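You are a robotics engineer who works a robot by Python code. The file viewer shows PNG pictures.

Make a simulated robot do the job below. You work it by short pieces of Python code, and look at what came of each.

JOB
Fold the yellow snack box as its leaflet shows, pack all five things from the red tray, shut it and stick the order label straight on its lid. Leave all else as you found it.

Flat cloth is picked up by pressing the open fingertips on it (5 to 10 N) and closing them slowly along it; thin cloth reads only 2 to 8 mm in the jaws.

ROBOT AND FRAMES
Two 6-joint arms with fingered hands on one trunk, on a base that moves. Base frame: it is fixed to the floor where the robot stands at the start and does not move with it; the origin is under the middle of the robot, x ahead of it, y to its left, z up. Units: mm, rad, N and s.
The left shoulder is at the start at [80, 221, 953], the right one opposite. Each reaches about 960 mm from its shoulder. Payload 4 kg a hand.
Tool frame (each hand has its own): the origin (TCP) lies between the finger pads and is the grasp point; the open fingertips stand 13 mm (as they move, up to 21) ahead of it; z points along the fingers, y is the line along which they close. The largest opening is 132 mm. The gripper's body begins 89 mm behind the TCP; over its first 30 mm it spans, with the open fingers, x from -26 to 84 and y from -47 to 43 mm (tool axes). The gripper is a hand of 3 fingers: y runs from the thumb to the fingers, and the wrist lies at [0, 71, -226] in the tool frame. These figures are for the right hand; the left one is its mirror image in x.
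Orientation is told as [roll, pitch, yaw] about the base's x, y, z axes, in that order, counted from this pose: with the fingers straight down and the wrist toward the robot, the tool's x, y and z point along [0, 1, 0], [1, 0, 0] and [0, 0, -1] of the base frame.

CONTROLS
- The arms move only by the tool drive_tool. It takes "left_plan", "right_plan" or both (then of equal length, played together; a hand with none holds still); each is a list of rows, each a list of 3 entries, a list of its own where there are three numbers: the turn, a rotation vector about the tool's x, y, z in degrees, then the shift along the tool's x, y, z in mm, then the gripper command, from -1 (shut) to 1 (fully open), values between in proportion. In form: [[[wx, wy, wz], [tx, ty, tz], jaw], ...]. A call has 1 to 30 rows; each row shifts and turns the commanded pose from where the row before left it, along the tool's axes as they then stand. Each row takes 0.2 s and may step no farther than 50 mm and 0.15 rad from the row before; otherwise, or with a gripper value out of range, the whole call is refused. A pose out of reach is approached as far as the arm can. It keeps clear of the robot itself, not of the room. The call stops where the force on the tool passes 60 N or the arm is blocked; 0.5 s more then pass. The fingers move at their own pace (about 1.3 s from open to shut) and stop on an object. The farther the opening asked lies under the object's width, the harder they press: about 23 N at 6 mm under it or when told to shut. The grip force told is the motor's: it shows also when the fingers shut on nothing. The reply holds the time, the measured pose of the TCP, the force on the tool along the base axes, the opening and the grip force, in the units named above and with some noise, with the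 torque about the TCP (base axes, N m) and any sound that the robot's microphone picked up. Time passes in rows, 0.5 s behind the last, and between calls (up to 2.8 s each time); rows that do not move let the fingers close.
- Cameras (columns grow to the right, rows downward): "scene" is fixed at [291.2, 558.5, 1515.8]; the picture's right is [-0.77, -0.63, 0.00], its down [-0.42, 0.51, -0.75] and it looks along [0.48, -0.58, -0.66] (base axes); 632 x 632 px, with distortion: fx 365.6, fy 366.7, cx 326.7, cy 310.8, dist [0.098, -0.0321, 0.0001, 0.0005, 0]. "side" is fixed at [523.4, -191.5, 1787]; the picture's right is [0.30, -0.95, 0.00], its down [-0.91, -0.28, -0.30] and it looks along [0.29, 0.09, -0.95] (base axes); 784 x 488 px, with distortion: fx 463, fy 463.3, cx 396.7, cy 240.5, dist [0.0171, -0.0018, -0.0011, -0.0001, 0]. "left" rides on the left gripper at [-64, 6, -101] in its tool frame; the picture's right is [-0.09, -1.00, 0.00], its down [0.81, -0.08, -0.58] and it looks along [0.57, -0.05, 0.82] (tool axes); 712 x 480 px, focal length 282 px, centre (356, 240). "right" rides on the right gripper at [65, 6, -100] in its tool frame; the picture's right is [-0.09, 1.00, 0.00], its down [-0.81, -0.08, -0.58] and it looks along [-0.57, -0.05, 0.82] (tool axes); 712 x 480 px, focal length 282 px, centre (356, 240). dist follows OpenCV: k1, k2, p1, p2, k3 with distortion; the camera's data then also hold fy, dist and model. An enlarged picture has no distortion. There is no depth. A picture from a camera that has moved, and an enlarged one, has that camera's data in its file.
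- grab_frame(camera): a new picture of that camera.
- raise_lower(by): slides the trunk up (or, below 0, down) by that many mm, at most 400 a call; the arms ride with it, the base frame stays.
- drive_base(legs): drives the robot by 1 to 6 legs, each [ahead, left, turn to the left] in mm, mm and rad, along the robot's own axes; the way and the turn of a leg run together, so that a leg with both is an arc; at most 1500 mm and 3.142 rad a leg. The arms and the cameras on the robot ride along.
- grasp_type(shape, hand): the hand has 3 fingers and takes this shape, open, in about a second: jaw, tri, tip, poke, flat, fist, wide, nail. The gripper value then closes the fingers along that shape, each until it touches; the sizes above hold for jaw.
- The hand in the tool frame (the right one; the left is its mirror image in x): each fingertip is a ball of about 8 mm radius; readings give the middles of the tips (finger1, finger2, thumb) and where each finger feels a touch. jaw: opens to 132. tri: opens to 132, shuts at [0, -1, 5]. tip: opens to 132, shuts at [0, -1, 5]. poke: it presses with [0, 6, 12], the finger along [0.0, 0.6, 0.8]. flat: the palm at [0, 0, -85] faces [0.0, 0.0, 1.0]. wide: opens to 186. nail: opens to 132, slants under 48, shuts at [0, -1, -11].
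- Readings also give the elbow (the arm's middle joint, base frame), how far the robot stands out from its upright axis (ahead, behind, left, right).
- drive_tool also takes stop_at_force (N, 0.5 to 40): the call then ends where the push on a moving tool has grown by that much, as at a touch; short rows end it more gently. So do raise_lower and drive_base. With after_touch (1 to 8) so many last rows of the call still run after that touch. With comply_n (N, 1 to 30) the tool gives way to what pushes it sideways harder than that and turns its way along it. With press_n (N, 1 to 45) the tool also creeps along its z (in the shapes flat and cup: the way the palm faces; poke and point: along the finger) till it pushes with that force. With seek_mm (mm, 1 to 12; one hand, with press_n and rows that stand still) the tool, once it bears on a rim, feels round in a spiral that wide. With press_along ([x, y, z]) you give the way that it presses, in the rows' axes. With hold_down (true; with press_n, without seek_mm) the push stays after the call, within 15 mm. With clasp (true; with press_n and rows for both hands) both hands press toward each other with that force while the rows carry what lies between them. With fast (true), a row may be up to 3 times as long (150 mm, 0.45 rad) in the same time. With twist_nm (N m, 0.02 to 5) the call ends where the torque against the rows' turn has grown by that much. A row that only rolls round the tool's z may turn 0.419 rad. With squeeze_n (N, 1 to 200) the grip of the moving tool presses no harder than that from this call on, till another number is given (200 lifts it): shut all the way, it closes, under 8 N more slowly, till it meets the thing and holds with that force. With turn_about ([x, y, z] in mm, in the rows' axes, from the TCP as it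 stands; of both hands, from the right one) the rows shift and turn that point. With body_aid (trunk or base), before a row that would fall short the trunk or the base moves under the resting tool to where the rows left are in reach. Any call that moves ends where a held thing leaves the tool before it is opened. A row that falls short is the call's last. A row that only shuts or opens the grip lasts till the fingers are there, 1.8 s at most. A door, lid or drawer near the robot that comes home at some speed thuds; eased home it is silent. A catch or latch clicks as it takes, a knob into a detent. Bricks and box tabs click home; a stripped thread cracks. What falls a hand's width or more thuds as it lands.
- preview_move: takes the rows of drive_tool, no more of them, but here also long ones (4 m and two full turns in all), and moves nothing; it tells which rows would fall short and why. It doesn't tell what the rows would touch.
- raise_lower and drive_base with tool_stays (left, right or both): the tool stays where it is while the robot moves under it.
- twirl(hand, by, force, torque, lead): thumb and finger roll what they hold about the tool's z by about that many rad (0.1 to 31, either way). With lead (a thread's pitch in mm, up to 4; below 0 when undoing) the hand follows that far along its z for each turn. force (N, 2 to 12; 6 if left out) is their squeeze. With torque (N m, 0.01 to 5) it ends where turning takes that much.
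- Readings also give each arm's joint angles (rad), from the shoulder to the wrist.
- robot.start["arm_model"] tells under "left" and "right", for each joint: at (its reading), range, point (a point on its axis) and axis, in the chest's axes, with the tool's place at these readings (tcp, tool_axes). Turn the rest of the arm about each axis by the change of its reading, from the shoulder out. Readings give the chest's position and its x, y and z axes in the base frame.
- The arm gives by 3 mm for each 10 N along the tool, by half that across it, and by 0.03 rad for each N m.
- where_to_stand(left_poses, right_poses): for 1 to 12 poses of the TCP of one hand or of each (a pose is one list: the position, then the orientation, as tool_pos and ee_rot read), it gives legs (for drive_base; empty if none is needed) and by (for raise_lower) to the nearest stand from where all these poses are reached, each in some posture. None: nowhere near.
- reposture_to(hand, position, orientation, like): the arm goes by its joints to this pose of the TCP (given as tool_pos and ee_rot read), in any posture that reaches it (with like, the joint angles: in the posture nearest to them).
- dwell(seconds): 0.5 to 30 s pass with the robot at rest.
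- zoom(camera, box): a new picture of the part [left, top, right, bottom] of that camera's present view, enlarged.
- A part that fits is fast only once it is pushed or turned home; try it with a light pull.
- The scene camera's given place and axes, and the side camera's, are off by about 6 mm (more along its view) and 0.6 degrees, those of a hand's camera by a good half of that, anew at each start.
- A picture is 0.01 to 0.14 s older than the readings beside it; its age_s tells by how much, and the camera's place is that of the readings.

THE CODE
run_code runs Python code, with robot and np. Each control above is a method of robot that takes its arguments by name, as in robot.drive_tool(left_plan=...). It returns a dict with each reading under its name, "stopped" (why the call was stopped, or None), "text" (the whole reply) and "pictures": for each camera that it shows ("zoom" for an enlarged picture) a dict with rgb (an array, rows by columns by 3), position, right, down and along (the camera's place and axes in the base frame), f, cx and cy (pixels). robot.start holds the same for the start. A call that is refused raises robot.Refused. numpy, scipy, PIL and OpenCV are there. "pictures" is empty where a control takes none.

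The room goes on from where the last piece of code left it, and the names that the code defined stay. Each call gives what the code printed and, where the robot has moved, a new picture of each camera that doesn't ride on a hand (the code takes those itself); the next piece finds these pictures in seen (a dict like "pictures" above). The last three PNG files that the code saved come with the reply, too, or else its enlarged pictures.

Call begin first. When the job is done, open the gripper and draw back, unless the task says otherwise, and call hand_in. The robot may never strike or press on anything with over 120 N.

Request:
begin()

```text
The code runs in /workdir/runs/start0.
time_s: 0.0
left_tool_pos: [727.8, 221.5, 392.5]
left_ee_rot: [0.001, -0.499, -0.002]
left_force: [0.5, 0.1, 0.5]
left_wrist_torque: [0.0, -0.03, 0.01]
left_width: 131.8
left_finger_force: 0.1
left_shape: jaw
left_fingertips: [[-12.4, 73.7, 4.9], [12.7, 74.3, 5.0], [-0.1, -75.1, 3.4]]
left_joint angles: [0.0, 0.66, 0.0, 0.866, 0.0, -1.721, 0.0]
left_elbow: [337.5, 221.0, 681.0]
right_tool_pos: [275.4, -196.3, 1024.7]
right_ee_rot: [-0.001, 0.0, -0.001]
right_force: [0.0, -0.1, 0.2]
right_wrist_torque: [0.02, 0.01, -0.01]
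right_width: 132.0
right_finger_force: 0.1
right_shape: jaw
right_fingertips: [[11.5, 73.9, 5.4], [-12.0, 74.3, 4.9], [0.3, -75.2, 3.8]]
right_joint angles: [-0.089, 1.4, 0.0, 2.185, -0.063, 2.004, 0.042]
right_elbow: [453.4, -187.1, 928.8]
trunk travel left (down, up): [-205.0, 635.0]
robot x, y, heading: [2.1, 3.0, -0.002]
stands out: [806.0, 290.0, 293.0, 299.0]
chest position: [3.0, 0.4, 952.7]
chest axes: [[1.0, 0.0, -0.0034], [0.0, 1.0, -0.0001], [0.0034, 0.0001, 1.0]]
at 0 s; pictures: scene, side
```

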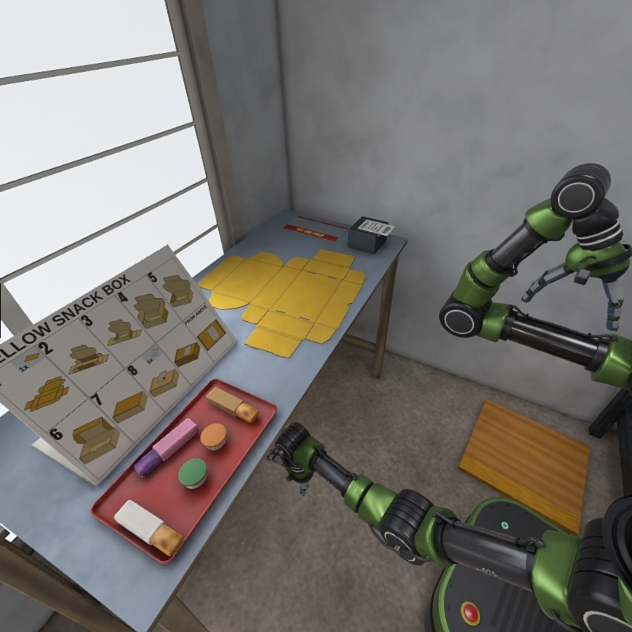

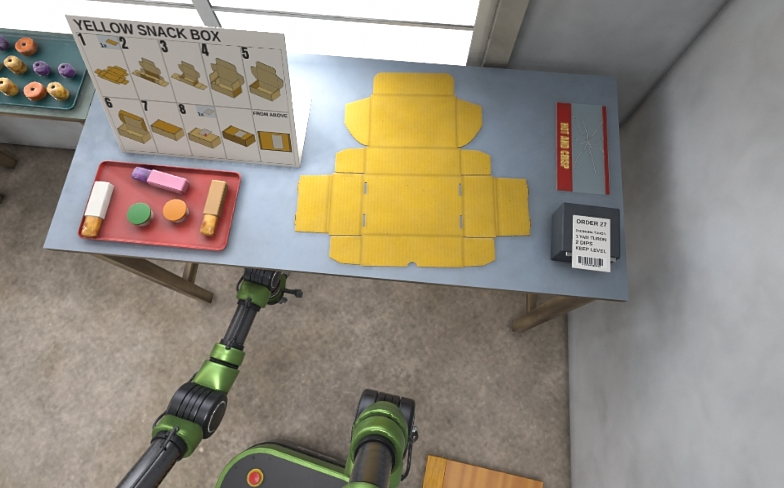

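```python
from PIL import Image
import cv2, os
def sv(p,name):
    Image.fromarray(np.asarray(p['rgb']).astype('uint8')).save(name)
r=robot.zoom(camera='side',box=[60,5,310,175]); sv(r['pictures']['zoom'],'a.png'); print(r['pictures']['zoom']['rgb'].shape, r['text'])
r=robot.zoom(camera='scene',box=[0,235,250,490]); sv(r['pictures']['zoom'],'b.png')
r=robot.zoom(camera='side',box=[280,55,550,285]); sv(r['pictures']['zoom'],'c.png')
print(robot.start.keys()); print(robot.start['arm_model'])
```

```text
(488, 784, 3) 2.89 times; it has an f, cx and cy of its own
dict_keys(['stopped', 'text', 'time_s', 'left_tool_pos', 'left_ee_rot', 'left_force', 'left_wrist_torque', 'left_width', 'left_finger_force', 'left_shape', 'left_fingertips', 'left_joint angles', 'left_elbow', 'right_tool_pos', 'right_ee_rot', 'right_force', 'right_wrist_torque', 'right_width', 'right_finger_force', 'right_shape', 'right_fingertips', 'right_joint angles', 'right_elbow', 'trunk travel left (down, up)', 'robot x, y, heading', 'stands out', 'chest position', 'chest axes', 'pictures', 'arm_model'])
{'left': {'at': [0.0, 0.65956, 0.0, 0.86603, 0.0, -1.72142, 0.0], 'range': [[-1.8675, 1.8675], [-1.15192, 2.16421], [0.0, 0.0], [0.03491, 2.56563], [-2.86234, 2.86234], [-2.00713, 2.00713], [-3.00197, 3.00197]], 'point': [[76.5, 220.7, 104.0], [76.8, 220.7, 0.4], [146.0, 220.7, -88.2], [337.5, 220.8, -271.8], [445.2, 220.8, -314.3], [677.6, 220.8, -324.0], [664.2, 220.8, -392.7]], 'axis': [[-0.0034, -0.0001, 1.0], [0.0, -1.0, -0.0001], [0.0, 0.0, 0.0], [0.0, -1.0, -0.0001], [-0.9991, 0.0, 0.0418], [0.0, -1.0, -0.0002], [0.1912, -0.0002, 0.9815]], 'slides': [False, False, False, False, False, False, False], 'tcp': [725.0, 220.8, -555.6], 'tool_axes': [[0.0, 1.0, 0.0002], [0.8748, -0.0001, 0.4844], [0.4844, 0.0001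, -0.8748]]}, 'right': {'at': [-0.08936, 1.39993, 0.0, 2.18428, -0.06336, 2.00311, 0.04189], 'range': [[-1.8675, 1.8675], [-1.15192, 2.16421], [0.0, 0.0], [0.03491, 2.56563], [-2.86234, 2.86234], [-2.00713, 2.00713], [-3.00197, 3.00197]], 'point': [[76.5, -221.0, 104.0], [76.8, -220.9, 0.4], [187.3, -211.0, -18.4], [451.4, -187.4, -24.7], [438.4, -188.5, 90.4], [338.5, -197.4, 300.2], [293.8, -197.4, 246.4]], 'axis': [[0.0034, 0.0001, -1.0], [0.0892, -0.996, 0.0002], [0.0, 0.0, 0.0], [0.0892, -0.996, 0.0002], [-0.4297, -0.0383, 0.9022], [0.0322, -0.9991, -0.0271], [-0.6393, 0.0003, -0.769]], 'slides': [False, False, False, False, False, False, False], 'tcp': [268.8, -197.4, 74.3], 'tool_axes': [[0.0001, 1.0, 0.0003], [1.0, -0.0001, 0.0045], [0.0045, 0.0003, -1.0]]}}
at 0 s; pictures: a.png, b.png, c.png
```

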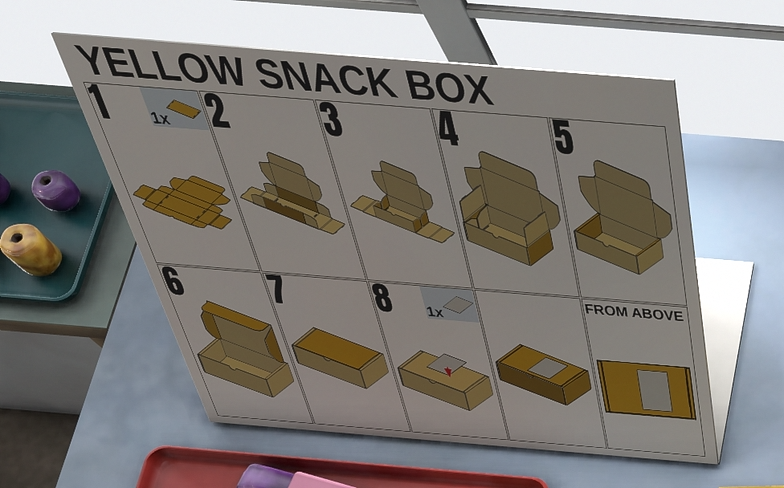

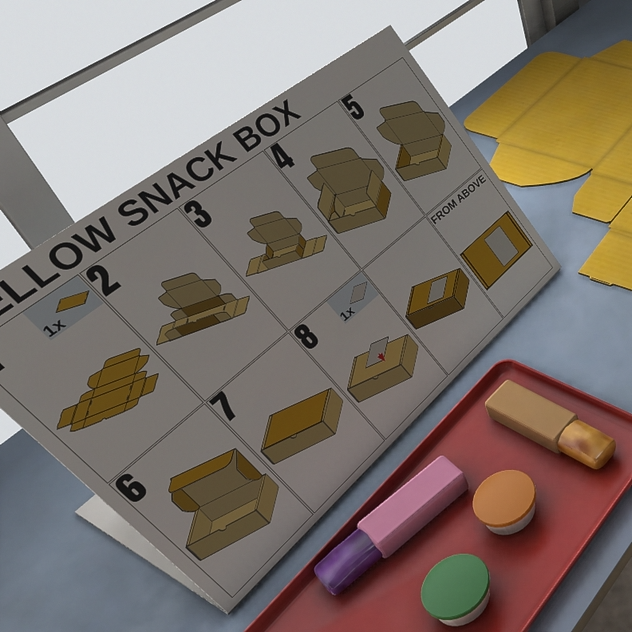

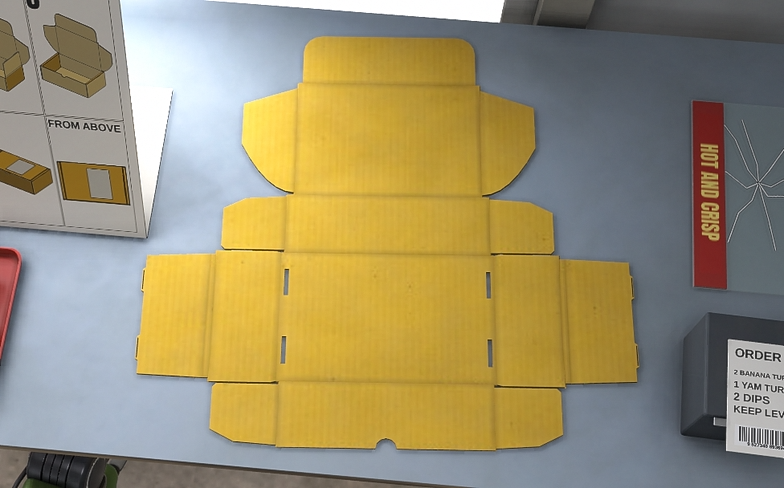

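```python
def zm(cam,box,name):
    r=robot.zoom(camera=cam,box=box); p=r['pictures']['zoom']; sv(p,name); return p
zm('side',[90,35,215,110],'a.png')
zm('side',[190,40,315,115],'b.png')
zm('side',[105,95,230,160],'c.png')
```

```text
at 0 s; pictures: a.png, b.png, c.png
```

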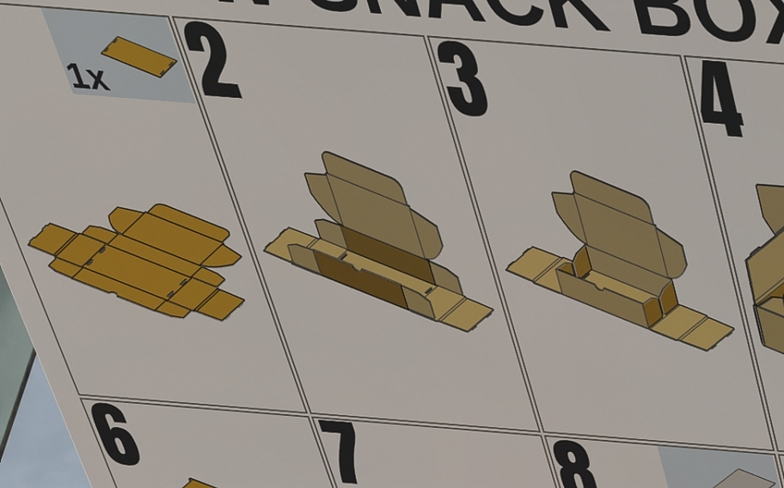

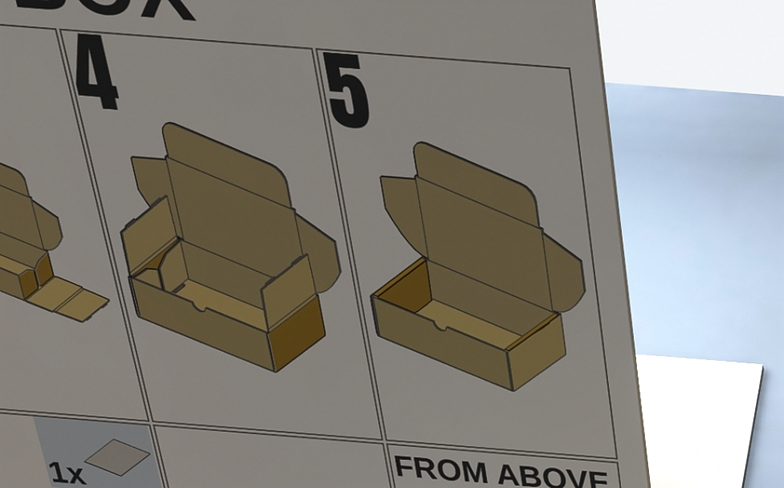

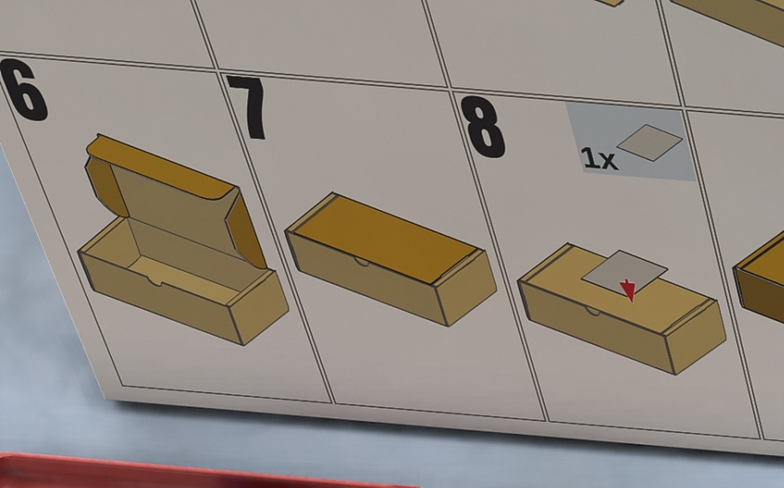

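```python
zm('side',[185,95,310,170],'a.png')
zm('side',[520,180,650,290],'b.png')
zm('side',[65,145,255,260],'c.png')
```

```text
at 0 s; pictures: a.png, b.png, c.png
```

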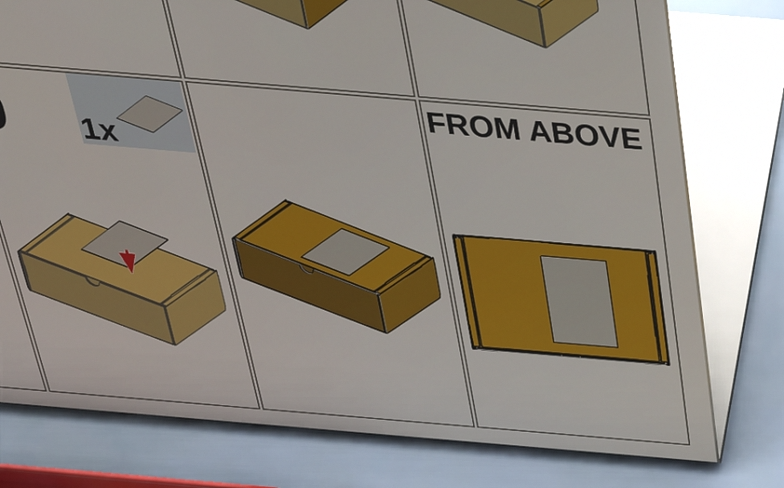

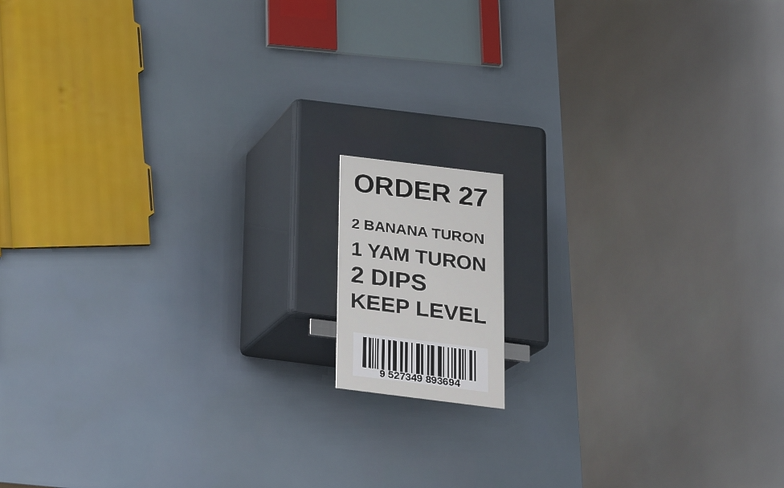

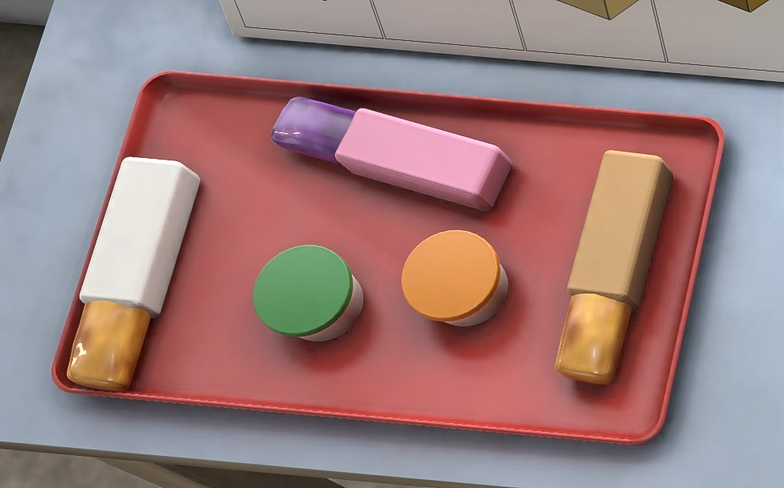

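```python
for k,v in robot.start['pictures'].items():
    print(k,{a:(b if a!='rgb' else b.shape) for a,b in v.items()})
pS=zm('side',[280,55,550,285],'a.png')
pC=zm('scene',[185,225,385,375],'b.png')
print({a:(b if a!='rgb' else b.shape) for a,b in pC.items()})
print({a:(b if a!='rgb' else b.shape) for a,b in pS.items()})
```

```text
scene {'position': array([ 291.2,  558.5, 1515.8]), 'right': array([-0.7735, -0.6339,  0.    ]), 'down': array([-0.4172,  0.509 , -0.7529]), 'along': array([ 0.4772, -0.5823, -0.6581]), 'f': 365.6, 'cx': 326.7, 'cy': 310.8, 'fy': 366.7, 'dist': array([ 0.098 , -0.0321,  0.0001,  0.0005,  0.    ]), 'model': 'radial', 'age_s': 0.098, 'rgb': (632, 632, 3)}
right {'position': array([ 281.3, -132.9, 1122.6]), 'right': array([ 0.9956, -0.0939, -0.0036]), 'down': array([-0.0748, -0.8152,  0.5743]), 'along': array([-0.0568, -0.5716, -0.8186]), 'f': 281.5, 'cx': 356.0, 'cy': 240.0, 'age_s': 0.108, 'rgb': (480, 712, 3)}
left {'position': array([683.9, 156.5, 483.7]), 'right': array([-0.8743, -0.093 , -0.4764]), 'down': array([-0.3418,  0.8149,  0.4681]), 'along': array([ 0.3447,  0.5721, -0.7443]), 'f': 281.5, 'cx': 356.0, 'cy': 240.0, 'age_s': 0.099, 'rgb': (480, 712, 3)}
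side {'position': array([ 523.4, -191.5, 1787. ]), 'right': array([ 0.2975, -0.9547,  0.    ]), 'down': array([-0.9093, -0.2833, -0.3047]), 'along': array([ 0.2909,  0.0907, -0.9524]), 'f': 463.0, 'cx': 396.7, 'cy': 240.5, 'fy': 463.3, 'dist': array([ 0.0171, -0.0018, -0.0011, -0.0001,  0.    ]), 'model': 'radial', 'age_s': 0.105, 'rgb': (488, 784, 3)}
{'position': array([ 291.2,  558.5, 1515.8]), 'right': array([-0.7735, -0.6339,  0.    ]), 'down': array([-0.4172,  0.509 , -0.7529]), 'along': array([ 0.4772, -0.5823, -0.6581]), 'f': 1166.8, 'cx': 446.3, 'cy': 349.8, 'age_s': 0.098, 'rgb': (632, 632, 3)}
{'position': array([ 523.4, -191.5, 1787. ]), 'right': array([ 0.2975, -0.9547,  0.    ]), 'down': array([-0.9093, -0.2833, -0.3047]), 'along': array([ 0.2909,  0.0907, -0.9524]), 'f': 987.1, 'cx': 353.1, 'cy': 393.5, 'age_s': 0.105, 'rgb': (488, 784, 3)}
at 0 s; pictures: a.png, b.png
```

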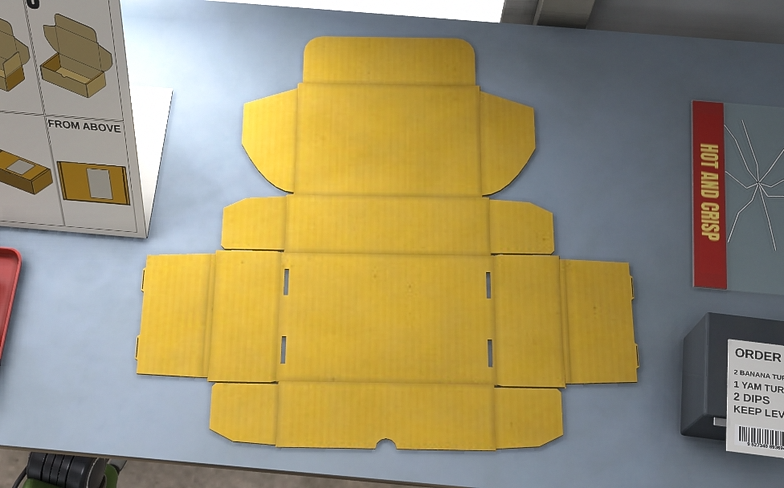

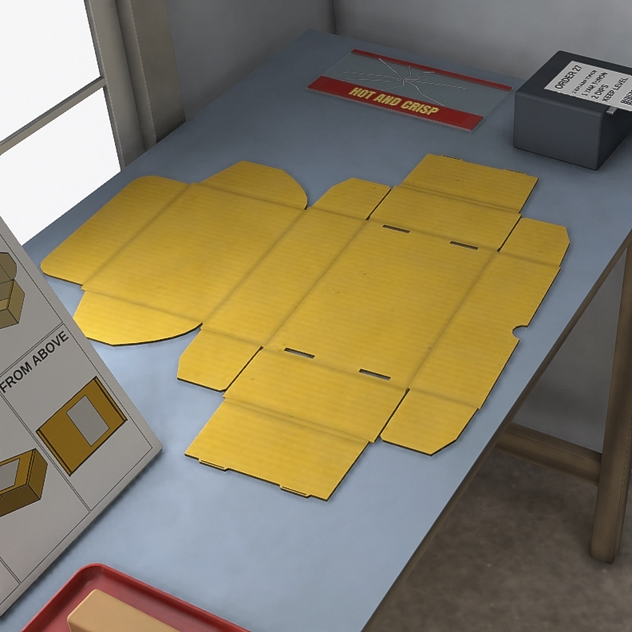

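```python
np.set_printoptions(precision=1,suppress=True,linewidth=160)
def ray(p,u,v):
    if 'dist' in p:
        K=np.array([[p['f'],0,p['cx']],[0,p.get('fy',p['f']),p['cy']],[0,0,1]])
        x,y=cv2.undistortPoints(np.array([[[u,v]]],float),K,np.array(p['dist'],float))[0,0]
    else:
        x=(u-p['cx'])/p['f']; y=(v-p['cy'])/p['f']
    d=np.array(p['right'])*x+np.array(p['down'])*y+np.array(p['along'])
    return np.array(p['position'],float), d/np.linalg.norm(d)
def tri(*obs):
    A=np.zeros((3,3));b=np.zeros(3);rs=[]
    for p,u,v in obs:
        o,d=ray(p,u,v);M=np.eye(3)-np.outer(d,d);A+=M;b+=M@o;rs.append((o,M))
    X=np.linalg.solve(A,b)
    return X,max(np.linalg.norm(M@(X-o)) for o,M in rs)
def onz(p,u,v,z):
    o,d=ray(p,u,v);return o+d*(z-o[2])/d[2]
def proj(p,X):
    X=np.atleast_2d(X)-np.array(p['position'])
    c=np.stack([X@p['right'],X@p['down'],X@p['along']],1)
    if 'dist' in p:
        K=np.array([[p['f'],0,p['cx']],[0,p.get('fy',p['f']),p['cy']],[0,0,1]])
        return cv2.projectPoints(c,np.zeros(3),np.zeros(3),K,np.array(p['dist'],float))[0][:,0]
    return np.stack([c[:,0]/c[:,2]*p['f']+p['cx'],c[:,1]/c[:,2]*p['f']+p['cy']],1)
pairs={'slotLB':((286.5,282),(299,352.5)),'slotLF':((283,350),(375,374.5)),'slotRB':((489,285),(396,229)),'slotRF':((490,353),(464,244.5)),
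'LinnerB':((147,254),(185,455)),'LinnerF':((137,374),(327,499)),'RinnerB':((629,263),(428,154)),'RinnerF':((637,382),(537,178)),'notch':((386,439),(513,333))}
for k,(a,b) in pairs.items():
    print(k,*tri((pS,*a),(pC,*b)))
```

```text
slotLB [924.5   9.5 792.5] 3.594270303678795
slotLF [847.8 -12.2 793.4] 3.5507771403250428
slotRB [ 989.2 -203.2  788.6] 3.281169145690788
slotRF [ 912.  -224.4  791.4] 2.8005648981989655
LinnerB [908.6 166.3 792.4] 5.7280875757004965
LinnerF [775.6 126.8 795. ] 3.4938173669963972
RinnerB [1062.8 -344.7  785.8] 3.0097534858687895
RinnerF [ 929.9 -382.2  787.1] 1.378369212079512
notch [ 788.2 -145.2  787.7] 2.981678573021202
at 0 s; pictures: none, as the robot has not moved
```

```python
def rect(p,O,ang,z,ur,vr,s=2.0,grid=50):
    # image up = +u, image left=+v
    U=np.array([np.cos(ang),np.sin(ang),0]);V=np.array([-np.sin(ang),np.cos(ang),0])
    us=np.arange(ur[1],ur[0],-1/s);vs=np.arange(vr[1],vr[0],-1/s)
    P=np.array([O[0],O[1],z])+us[:,None,None]*U+vs[None,:,None]*V
    q=proj(p,P.reshape(-1,3)).reshape(len(us),len(vs),2).astype('float32')
    im=cv2.remap(np.asarray(p['rgb']).astype('uint8'),q[...,0],q[...,1],cv2.INTER_CUBIC)
    if grid:
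        ov=im.copy()
        for u in np.arange(np.ceil(ur[0]/grid)*grid,ur[1],grid):
            y=int(round((ur[1]-u)*s));cv2.line(ov,(0,y),(im.shape[1],y),(0,0,255),1);cv2.putText(im,str(int(u)),(2,y-2),0,0.4,(255,255,255),1);cv2.putText(ov,str(int(u)),(2,y-2),0,0.4,(255,255,255),1)
        for v in np.arange(np.ceil(vr[0]/grid)*grid,vr[1],grid):
            x=int(round((vr[1]-v)*s));cv2.line(ov,(x,0),(x,im.shape[0]),(0,0,255),1);cv2.putText(im,str(int(v)),(x+2,12),0,0.4,(255,255,255),1);cv2.putText(ov,str(int(v)),(x+2,12),0,0.4,(255,255,255),1)
        im=cv2.addWeighted(im,0.7,ov,0.3,0)
    return im
def svi(im,name): Image.fromarray(im).save(name)
sl=[onz(pS,*pairs[k][0],790) for k in ['slotLB','slotLF','slotRB','slotRF']]
O=np.mean(sl,0); d=(sl[0]+sl[1]-sl[2]-sl[3]); ang=np.arctan2(-d[0],d[1]); print(O,np.degrees(ang))
svi(rect(pS,O,ang,790,(-170,350),(-300,300),2),'a.png')
r=robot.grab_frame(camera='side');pf=r['pictures']['side']
svi(rect(pf,O,ang,790,(-300,450),(-600,900),0.9,100),'b.png')
```

```text
[ 922.2 -105.9  790. ] 16.403798435689637
at 0 s; pictures: a.png, b.png
```

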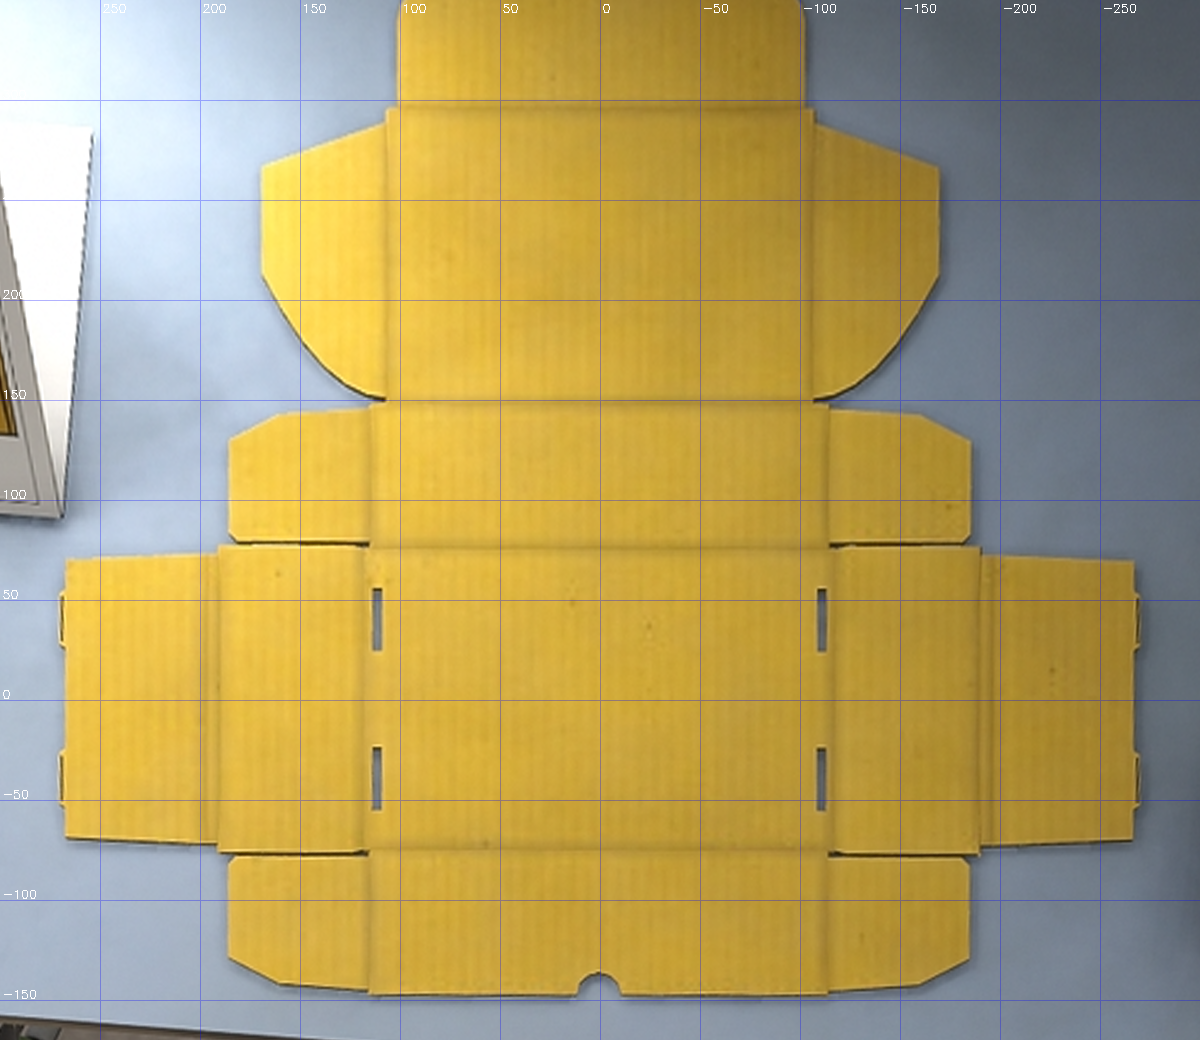

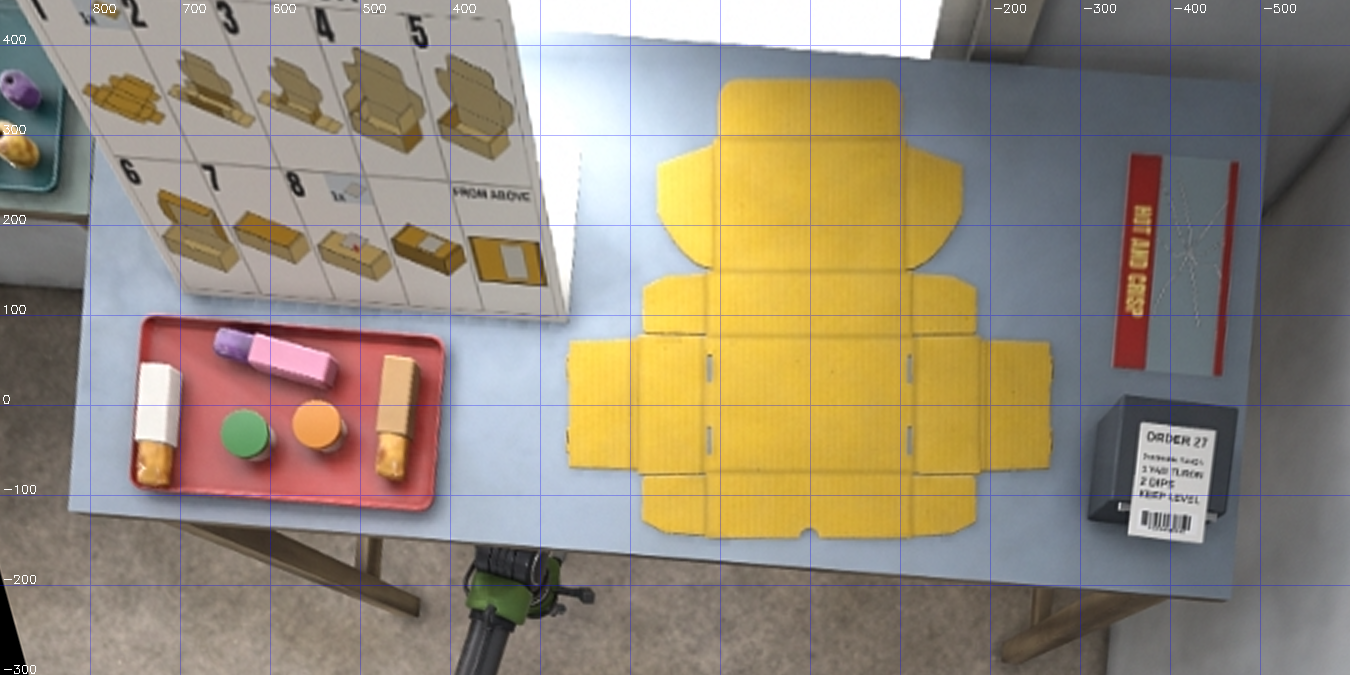

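```python
from scipy.spatial.transform import Rotation as Rot
R0=np.array([[0,1,0],[1,0,0],[0,0,-1.]]).T
def rpy2R(e): return Rot.from_euler('xyz',e).as_matrix()@R0
def R2rpy(R): return Rot.from_matrix(R@R0.T).as_euler('xyz')
AM=robot.start['arm_model']
def fk_chest(h,q,allp=False):
    m=AM[h];R=np.eye(3);t=np.zeros(3);pts=[];axs=[]
    for i in range(7):
        a=np.array(m['axis'][i]);p=np.array(m['point'][i])
        pts.append(R@p+t);axs.append(R@a)
        if np.linalg.norm(a)<0.5: continue
        Ri=Rot.from_rotvec(a/np.linalg.norm(a)*(q[i]-m['at'][i])).as_matrix()
        t=R@(p-Ri@p)+t;R=R@Ri
    P=R@np.array(m['tcp'])+t;RR=R@np.array(m['tool_axes']).T
    return (P,RR,np.array(pts),np.array(axs)) if allp else (P,RR)
S=robot.start
for h in ['left','right']:
    P,R=fk_chest(h,S[h+'_joint angles']);C=np.array(S['chest axes']).T
    print(C@P+S['chest position'],S[h+'_tool_pos'],R2rpy(C@R)*100,np.array(S[h+'_ee_rot'])*100)
sv(S['pictures']['right'],'a.png');sv(S['pictures']['left'],'b.png')
zm('scene',[330,130,632,632],'c.png')
pc=S['pictures']['scene'];ps=S['pictures']['side']
print('board',tri((pc,487,401),(ps,543,479)),tri((pc,461,462),(ps,428,457)))
print('table corners',onz(ps,627,299,790),onz(ps,46,247,790),onz(ps,617,80,790))
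print('wall foot',onz(ps,570,400,0),onz(ps,570,330,0),onz(pc,400,358,0),onz(pc,590,425,0))
```

```text
[726.4 221.1 394.9] [727.8, 221.5, 392.5] [  0.  -50.3  -0. ] [  0.1 -49.9  -0.2]
[ 272.2 -197.1 1025.9] [275.4, -196.3, 1024.7] [ 0.  -0.3 -0. ] [-0.1  0.  -0.1]
board (array([ 382. , -769.4,  -11. ]), np.float64(9.02195411839018)) (array([ 342.8, -359.3,   56.7]), np.float64(1.9228847017209068))
table corners [ 849.1 -612.1  790. ] [580.1 645.3 790. ] [1398.8 -501.2  790. ]
wall foot [ 675.  -804.7    0. ] [ 923.8 -757.8    0. ] [ 832.9 -734.4    0. ] [ -17.2 -931.3    0. ]
at 0 s; pictures: a.png, b.png, c.png
```

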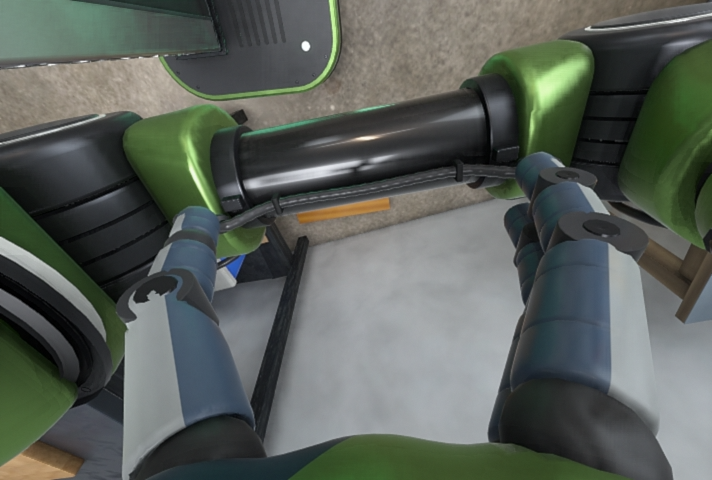

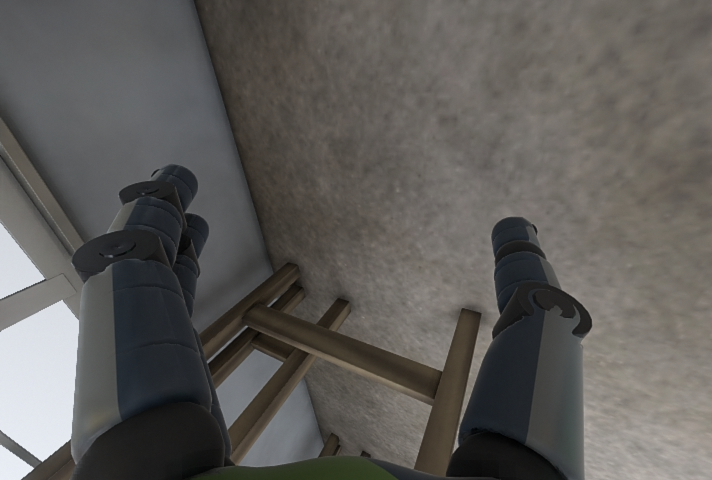

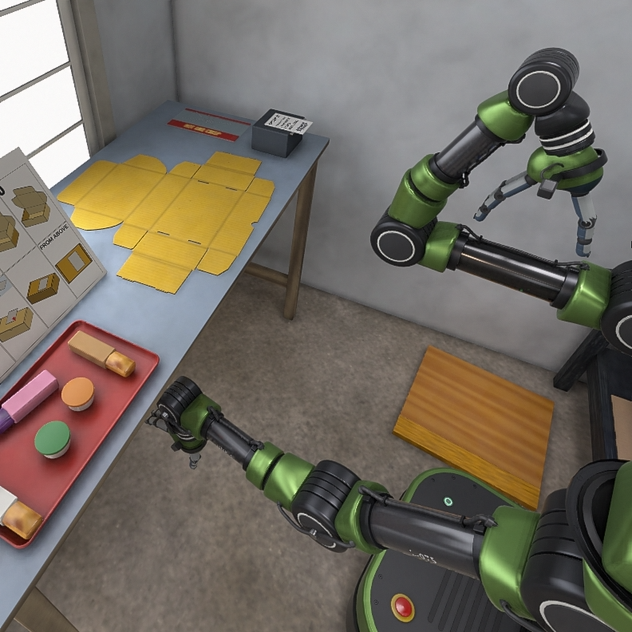

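```python
for uv in [(487,401),(461,462),(588,445),(580,518)]: print('board',onz(pc,*uv,57))
print('base',tri((pc,470,613),(ps,255,477)))
for uv in [(216,487),(225,460),(250,445),(290,447),(345,466)]: print('basefront',onz(ps,*uv,230))
for uv in [(432,600),(440,565),(470,520),(490,497),(520,497),(570,525)]: print('baseedge',onz(pc,*uv,230))
from scipy.optimize import least_squares
ST=dict(robot.start)
def upd(r):
    for k,v in r.items():
        if k not in('pictures',): ST[k]=v
    return r
def pose(h): return np.array(ST[h+'_tool_pos'],float), rpy2R(ST[h+'_ee_rot'])
JI=[0,1,3,4,5,6]
def ik(h,P,R,q0=None,chest=None,C=None):
    chest=np.array(ST['chest position'] if chest is None else chest,float);C=np.array(ST['chest axes']).T if C is None else C
    Pc=C.T@(P-chest);Rc=C.T@R
    rg=np.array(AM[h]['range'])[JI]
    q0=np.array(ST[h+'_joint angles'] if q0 is None else q0,float)
    def f(x):
        q=np.zeros(7);q[JI]=x;p,r=fk_chest(h,q)
        return np.r_[(p-Pc)/200,Rot.from_matrix(r@Rc.T).as_rotvec()]
    s=least_squares(f,np.clip(q0[JI],rg[:,0]+1e-3,rg[:,1]-1e-3),bounds=(rg[:,0],rg[:,1]),max_nfev=40)
    q=np.zeros(7);q[JI]=s.x
    return q,np.linalg.norm(s.fun)*200
np.set_printoptions(precision=2)
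for zc in [1300,1400,1500,1580]:
  for bx in [200,300]:
    for pit in [0,-0.4,-0.8,-1.3]:
        q,e=ik('right',np.array([922,-150,800.]),rpy2R([0,pit,0.28]),[0,0.6,0,0.6,0,-1.5,0],[bx,-30,zc],np.eye(3))
        print(zc,bx,pit,q,round(e,1))
```

```text
board [ 369.7 -713.3   57. ]
board [ 341.  -359.7   57. ]
board [ -19.6 -766.9   57. ]
board [ -58.2 -439.1   57. ]
base (array([158.2, 135.5, 258.7]), np.float64(3.571700835400071))
basefront [ 95.8 243.4 230. ]
basefront [171.3 247.8 230. ]
basefront [232.4 191.6 230. ]
basefront [263.4  71.9 230. ]
basefront [ 263.5 -107.4  230. ]
baseedge [240.7 165.8 230. ]
baseedge [258.4  78.7 230. ]
baseedge [238.3 -91.4 230. ]
baseedge [ 215.6 -200.3  230. ]
baseedge [ 142.2 -264.   230. ]
baseedge [   1.6 -278.8  230. ]
1300 200 0 [-0.17  1.1   0.    0.21 -0.08 -1.88 -0.11] 34.2
1300 200 -0.4 [-0.15  0.76  0.    0.86 -0.04 -1.92 -0.14] 0.0
1300 200 -0.8 [-0.13  0.45  0.    1.31  0.02 -1.66 -0.15] 0.0
1300 200 -1.3 [-0.1   0.2   0.    1.44  0.12 -1.05 -0.21] 0.0
1300 300 0 [-0.19  1.14  0.    0.03 -0.06 -1.96 -0.09] 23.0
1300 300 -0.4 [-0.18  0.37  0.    1.45 -0.03 -2.01 -0.12] 29.3
1300 300 -0.8 [-0.16  0.18  0.    1.7   0.01 -1.78 -0.12] 0.0
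1300 300 -1.3 [-0.13 -0.07  0.    1.76  0.1  -1.1  -0.17] 0.0
1400 200 0 [-0.17  0.97  0.    0.21 -0.07 -1.65 -0.1 ] 62.1
1400 200 -0.4 [-0.15  0.94  0.    0.21 -0.04 -1.43 -0.12] 5.5
1400 200 -0.8 [-0.13  0.47  0.    0.98  0.02 -1.35 -0.15] 0.0
1400 200 -1.3 [-0.1   0.26  0.    1.06  0.15 -0.74 -0.26] 0.0
1400 300 0 [-0.19  0.92  0.    0.21 -0.06 -1.82 -0.08] 5.0
1400 300 -0.4 [-0.18  0.42  0.    1.14 -0.03 -1.86 -0.11] 0.0
1400 300 -0.8 [-0.16  0.16  0.    1.43  0.01 -1.5  -0.12] 0.0
1400 300 -1.3 [-0.13 -0.03  0.    1.43  0.12 -0.81 -0.21] 0.0
1500 200 0 [-0.17  0.84  0.    0.21 -0.07 -1.41 -0.09] 99.7
1500 200 -0.4 [-0.15  0.8   0.    0.21 -0.04 -1.17 -0.1 ] 48.7
1500 200 -0.8 [-0.13  0.72  0.    0.21  0.02 -0.82 -0.16] 10.2
1500 200 -1.3 [-0.11  0.57  0.    0.21  0.41 -0.23 -0.55] 10.2
1500 300 0 [-0.19  0.8   0.    0.21 -0.05 -1.55 -0.07] 43.5
1500 300 -0.4 [-0.18  0.56  0.    0.61 -0.03 -1.47 -0.09] 0.0
1500 300 -0.8 [-0.16  0.24  0.    1.03  0.01 -1.17 -0.13] 0.0
1500 300 -1.3 [-0.13  0.11  0.    0.93  0.19 -0.46 -0.3 ] 0.0
1580 200 0 [-0.16  0.75  0.    0.21 -0.07 -1.23 -0.08] 137.4
1580 200 -0.4 [-0.15  0.7   0.    0.21 -0.05 -0.99 -0.09] 93.0
1580 200 -0.8 [-0.14  0.63  0.    0.21 -0.   -0.68 -0.13] 64.8
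1580 200 -1.3 [-0.12  0.53  0.    0.21  0.21 -0.26 -0.33] 70.0
1580 300 0 [-0.19  0.7   0.    0.21 -0.06 -1.34 -0.06] 81.7
1580 300 -0.4 [-0.18  0.65  0.    0.21 -0.03 -1.07 -0.08] 33.4
1580 300 -0.8 [-0.16  0.55  0.    0.21  0.02 -0.66 -0.13] 2.5
1580 300 -1.3 [-0.14  0.41  0.    0.21  0.78 -0.1  -0.9 ] 19.8
at 0 s; pictures: none, as the robot has not moved
```

```python
JAW={'left':1.0,'right':1.0}
def rows_to(P,R,P1,R1,j0,j1,step=40,astep=0.13,n=None):
    rv=Rot.from_matrix(R.T@R1).as_rotvec()
    if n is None: n=max(1,int(np.ceil(np.linalg.norm(P1-P)/step)),int(np.ceil(np.linalg.norm(rv)/astep)))
    rows=[];Rc=R.copy()
    for i in range(n):
        rows.append([list(map(float,np.degrees(rv/n))),list(map(float,Rc.T@(P1-P)/n)),float(j0+(j1-j0)*(i+1)/n)])
        Rc=Rc@Rot.from_rotvec(rv/n).as_matrix()
    return rows
def brief(r,hs=('left','right')):
    s=''
    for h in hs:
        s+=f"{h[0].upper()} {np.array(ST[h+'_tool_pos'])} rot {np.round(ST[h+'_ee_rot'],2)} F {np.array(ST[h+'_force'])} w {ST[h+'_width']} g {ST[h+'_finger_force']} q {np.round(ST[h+'_joint angles'],2)}\n"
    print(s+'stopped:',r.get('stopped'), '|', extra(r))
def extra(r):
    return ' / '.join(l for l in r['text'].split('\n') if not any(l.startswith(k) for k in ('left_','right_','time_s','trunk travel','robot x','stands out','chest ')))
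def path(h,wps,step=40,astep=0.13,start=None):
    P,R=pose(h) if start is None else start;j=JAW[h];rows=[]
    for w in wps:
        P1=P if w[0] is None else np.array(w[0],float);R1=R if len(w)<2 or w[1] is None else w[1];j1=j if len(w)<3 or w[2] is None else w[2]
        rows+=rows_to(P,R,P1,R1,j1,j1,step,astep);P,R,j=P1,R1,j1
    return rows
def play(L=None,R_=None,**kw):
    n=max(len(L or []),len(R_ or []))
    def pad(x): return x+[[[0,0,0],[0,0,0],x[-1][2]]]*(n-len(x))
    if L: L=pad(L)
    if R_: R_=pad(R_)
    for i in range(0,n,30):
        a={}
        if L: a['left_plan']=L[i:i+30];JAW['left']=a['left_plan'][-1][2]
        if R_: a['right_plan']=R_[i:i+30];JAW['right']=a['right_plan'][-1][2]
        r=upd(robot.drive_tool(**a,**kw))
        if r['stopped']: break
    return r
def mv(h,P=None,R=None,j=None,step=40,astep=0.13,quiet=False,**kw):
    rows=path(h,[(P,R,j)],step,astep)
    r=play(rows if h=='left' else None,rows if h=='right' else None,**kw)
    if not quiet: brief(r,(h,))
    return r
P,R=pose('left')
rows=path('left',[((450,221,400),rpy2R([0,-0.6,0]))])
print(robot.preview_move(left_plan=rows)['text'])
print(ik('left',np.array([450,221,400.]),rpy2R([0,-0.6,0])))
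```

```text
every row is in reach
left fingertips at the last pose, as now bent (base frame): [[513.0, 208.0, 438.0], [513.0, 232.0, 438.0], [390.0, 220.0, 354.0]]
(array([-0.  , -0.21,  0.  ,  2.03,  0.  , -1.92,  0.  ]), np.float64(8.425544253453163e-11))
at 0 s; pictures: scene, side
```

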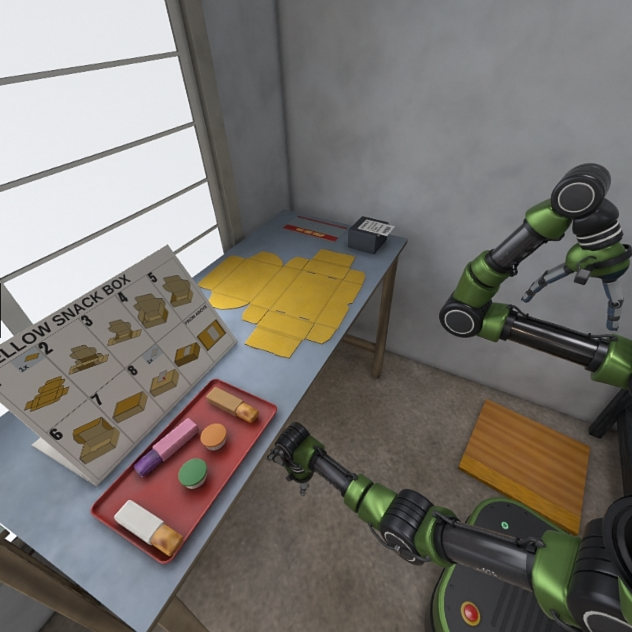

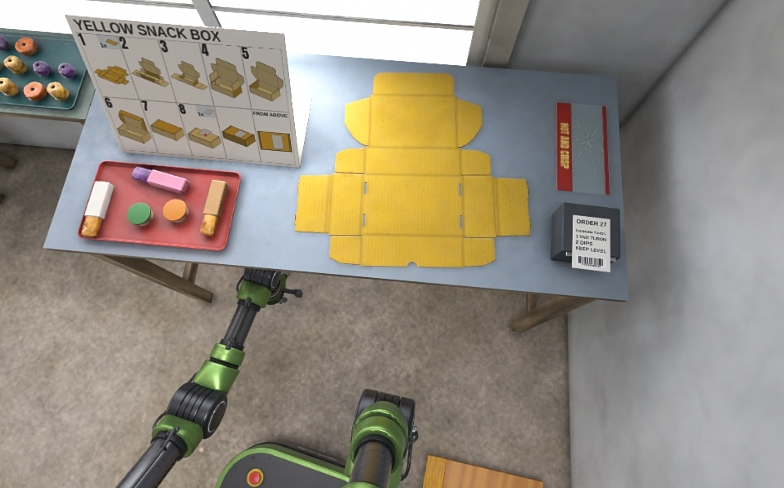

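```python
r=mv('left',(450,221,400),rpy2R([0,-0.6,0]))
r=upd(robot.raise_lower(by=400));brief(r);print(ST['chest position'])
```

```text
L [449.4 219.4 398.4] rot [-0.  -0.6  0. ] F [-0.1  0.2  0.5] w 131.8 g 0.0 q [ 0.   -0.22  0.    2.04  0.   -1.92  0.  ]
stopped: None | left joints allow a turn about the tool's z of: [2.967, -1.92]
L [447.7 220.9 799.2] rot [-0.  -0.6  0. ] F [ 0.1 -0.4  1.1] w 131.8 g 0.0 q [ 0.   -0.22  0.    2.04  0.   -1.92  0.  ]
R [ 275.2 -196.5 1425.2] rot [-0.  0. -0.] F [ 0.3 -0.1 -0.2] w 132.0 g 0.1 q [-0.09  1.4   0.    2.18 -0.06  2.    0.04]
stopped: None | 
[3.0, 1.3, 1352.0]
at 7 s; pictures: scene, side
```

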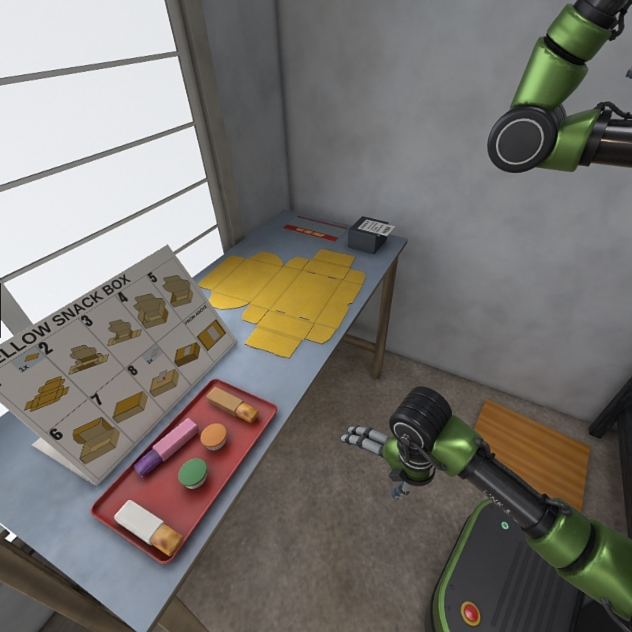

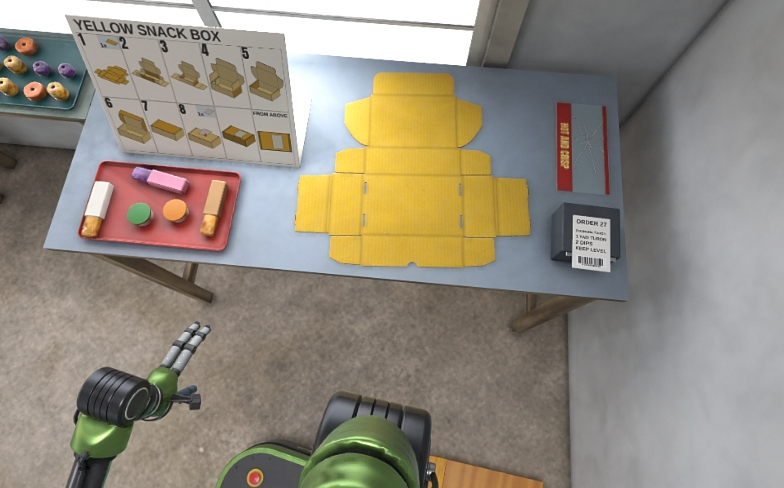

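```python
r=upd(robot.raise_lower(by=100))
r=mv('left',(520,221,1000),rpy2R([0,-0.9,0]))
Pt=np.array([540,-221,1020.]);e=[0,-0.9,0]
q,err=ik('right',Pt,rpy2R(e),[0,0,0,2,0,-1.6,0]);print(q,err)
try:
    r=upd(robot.reposture_to(hand='right',position=Pt.tolist(),orientation=e,like=q.tolist()));brief(r)
except robot.Refused as ex: print(ex)
```

```text
L [ 516.7  221.1 1000.1] rot [-0.  -0.9  0. ] F [-0.3  0.7 -0.5] w 131.8 g 0.1 q [ 0.   -0.16  0.    2.2   0.   -1.84 -0.  ]
stopped: None | left joints allow a turn about the tool's z of: [2.967, -2.967]
[ 0.   -0.07  0.    2.16  0.   -1.9  -0.  ] 8.190098237184942e-10
L [ 516.7  221.3 1000.3] rot [-0.  -0.9  0. ] F [ 0.4 -1.2  0.2] w 131.8 g 0.1 q [ 0.   -0.16  0.    2.2   0.   -1.84 -0.  ]
R [ 539.3 -221.6 1019.1] rot [-0.  -0.9  0. ] F [ 0.4  0.4 -0.2] w 132.0 g 0.1 q [ 0.   -0.07  0.    2.17  0.   -1.91 -0.  ]
stopped: None |
at 18 s; pictures: scene, side
```

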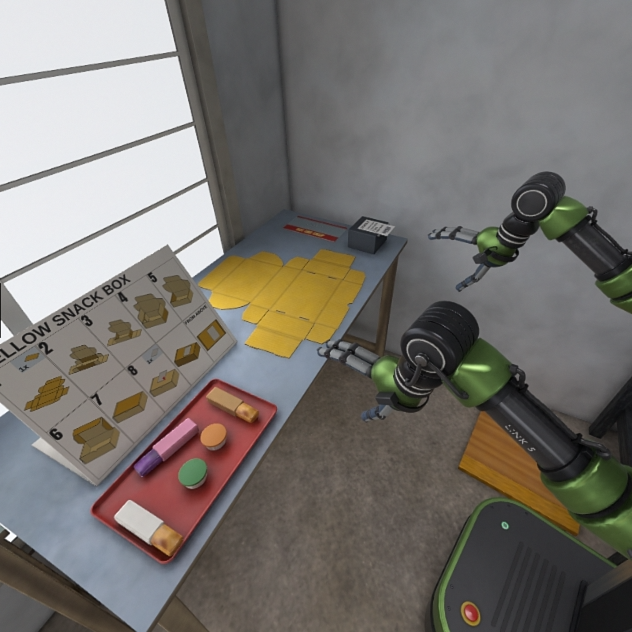

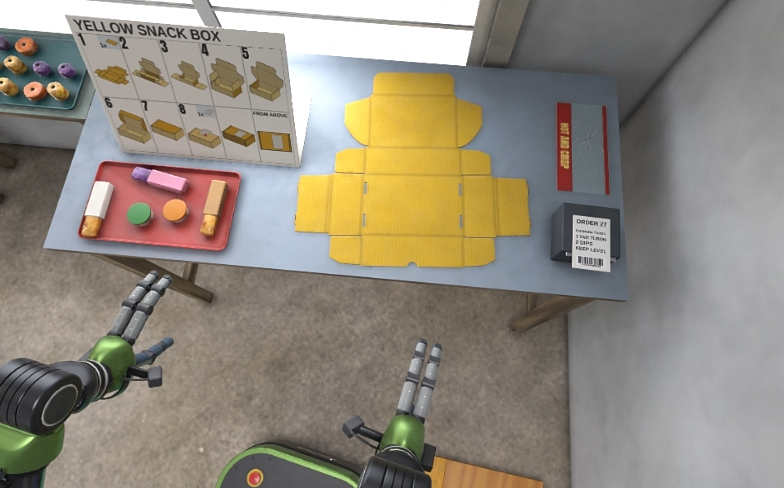

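```python
def zat(cam,X,half,name):
    p=seen[cam] if cam in seen else robot.start['pictures'][cam]
    if cam in('left','right'): p=robot.grab_frame(camera=cam)['pictures'][cam]
    c=proj(p,np.array(X,float))[0];H,W=p['rgb'].shape[:2];hw=half*W/H
    c[0]=np.clip(c[0],hw,W-hw);c[1]=np.clip(c[1],half,H-half)
    return zm(cam,[float(c[0]-hw),float(c[1]-half),float(c[0]+hw),float(c[1]+half)],name)
r=upd(robot.grasp_type(shape='nail',hand='left'));print(ST['left_fingertips'],ST['left_width'])
r=upd(robot.grasp_type(shape='poke',hand='right'));print(ST['right_fingertips'],ST['right_width'])
for j in [0.2,-0.3,-0.6]:
    r=play([[[0,0,0],[0,0,0],j]]*2);print(j,ST['left_fingertips'],ST['left_width'])
zat('scene',pose('left')[0]+[-30,0,30],70,'a.png')
zat('scene',pose('right')[0]+[-30,0,30],60,'b.png')
sv(robot.grab_frame(camera='left')['pictures']['left'],'c.png')
```

```text
[[-12.4, 73.7, 4.9], [12.7, 74.3, 5.0], [-0.1, -75.1, 3.4]] 131.8
[[12.4, 12.8, -19.2], [-11.7, 13.2, -18.4], [0.1, 25.8, -11.3]] 0.2
0.2 [[-12.3, 47.9, 5.8], [12.3, 47.9, 5.7], [-0.5, -49.0, 4.8]] 80.0
-0.3 [[-12.4, 29.7, -11.0], [12.8, 30.8, -11.8], [-0.2, -31.4, -11.3]] 45.1
-0.6 [[-12.4, 19.8, -10.8], [12.3, 19.6, -11.4], [0.1, -21.1, -12.2]] 25.0
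at 25 s; pictures: scene, side, a.png, b.png, c.png
```

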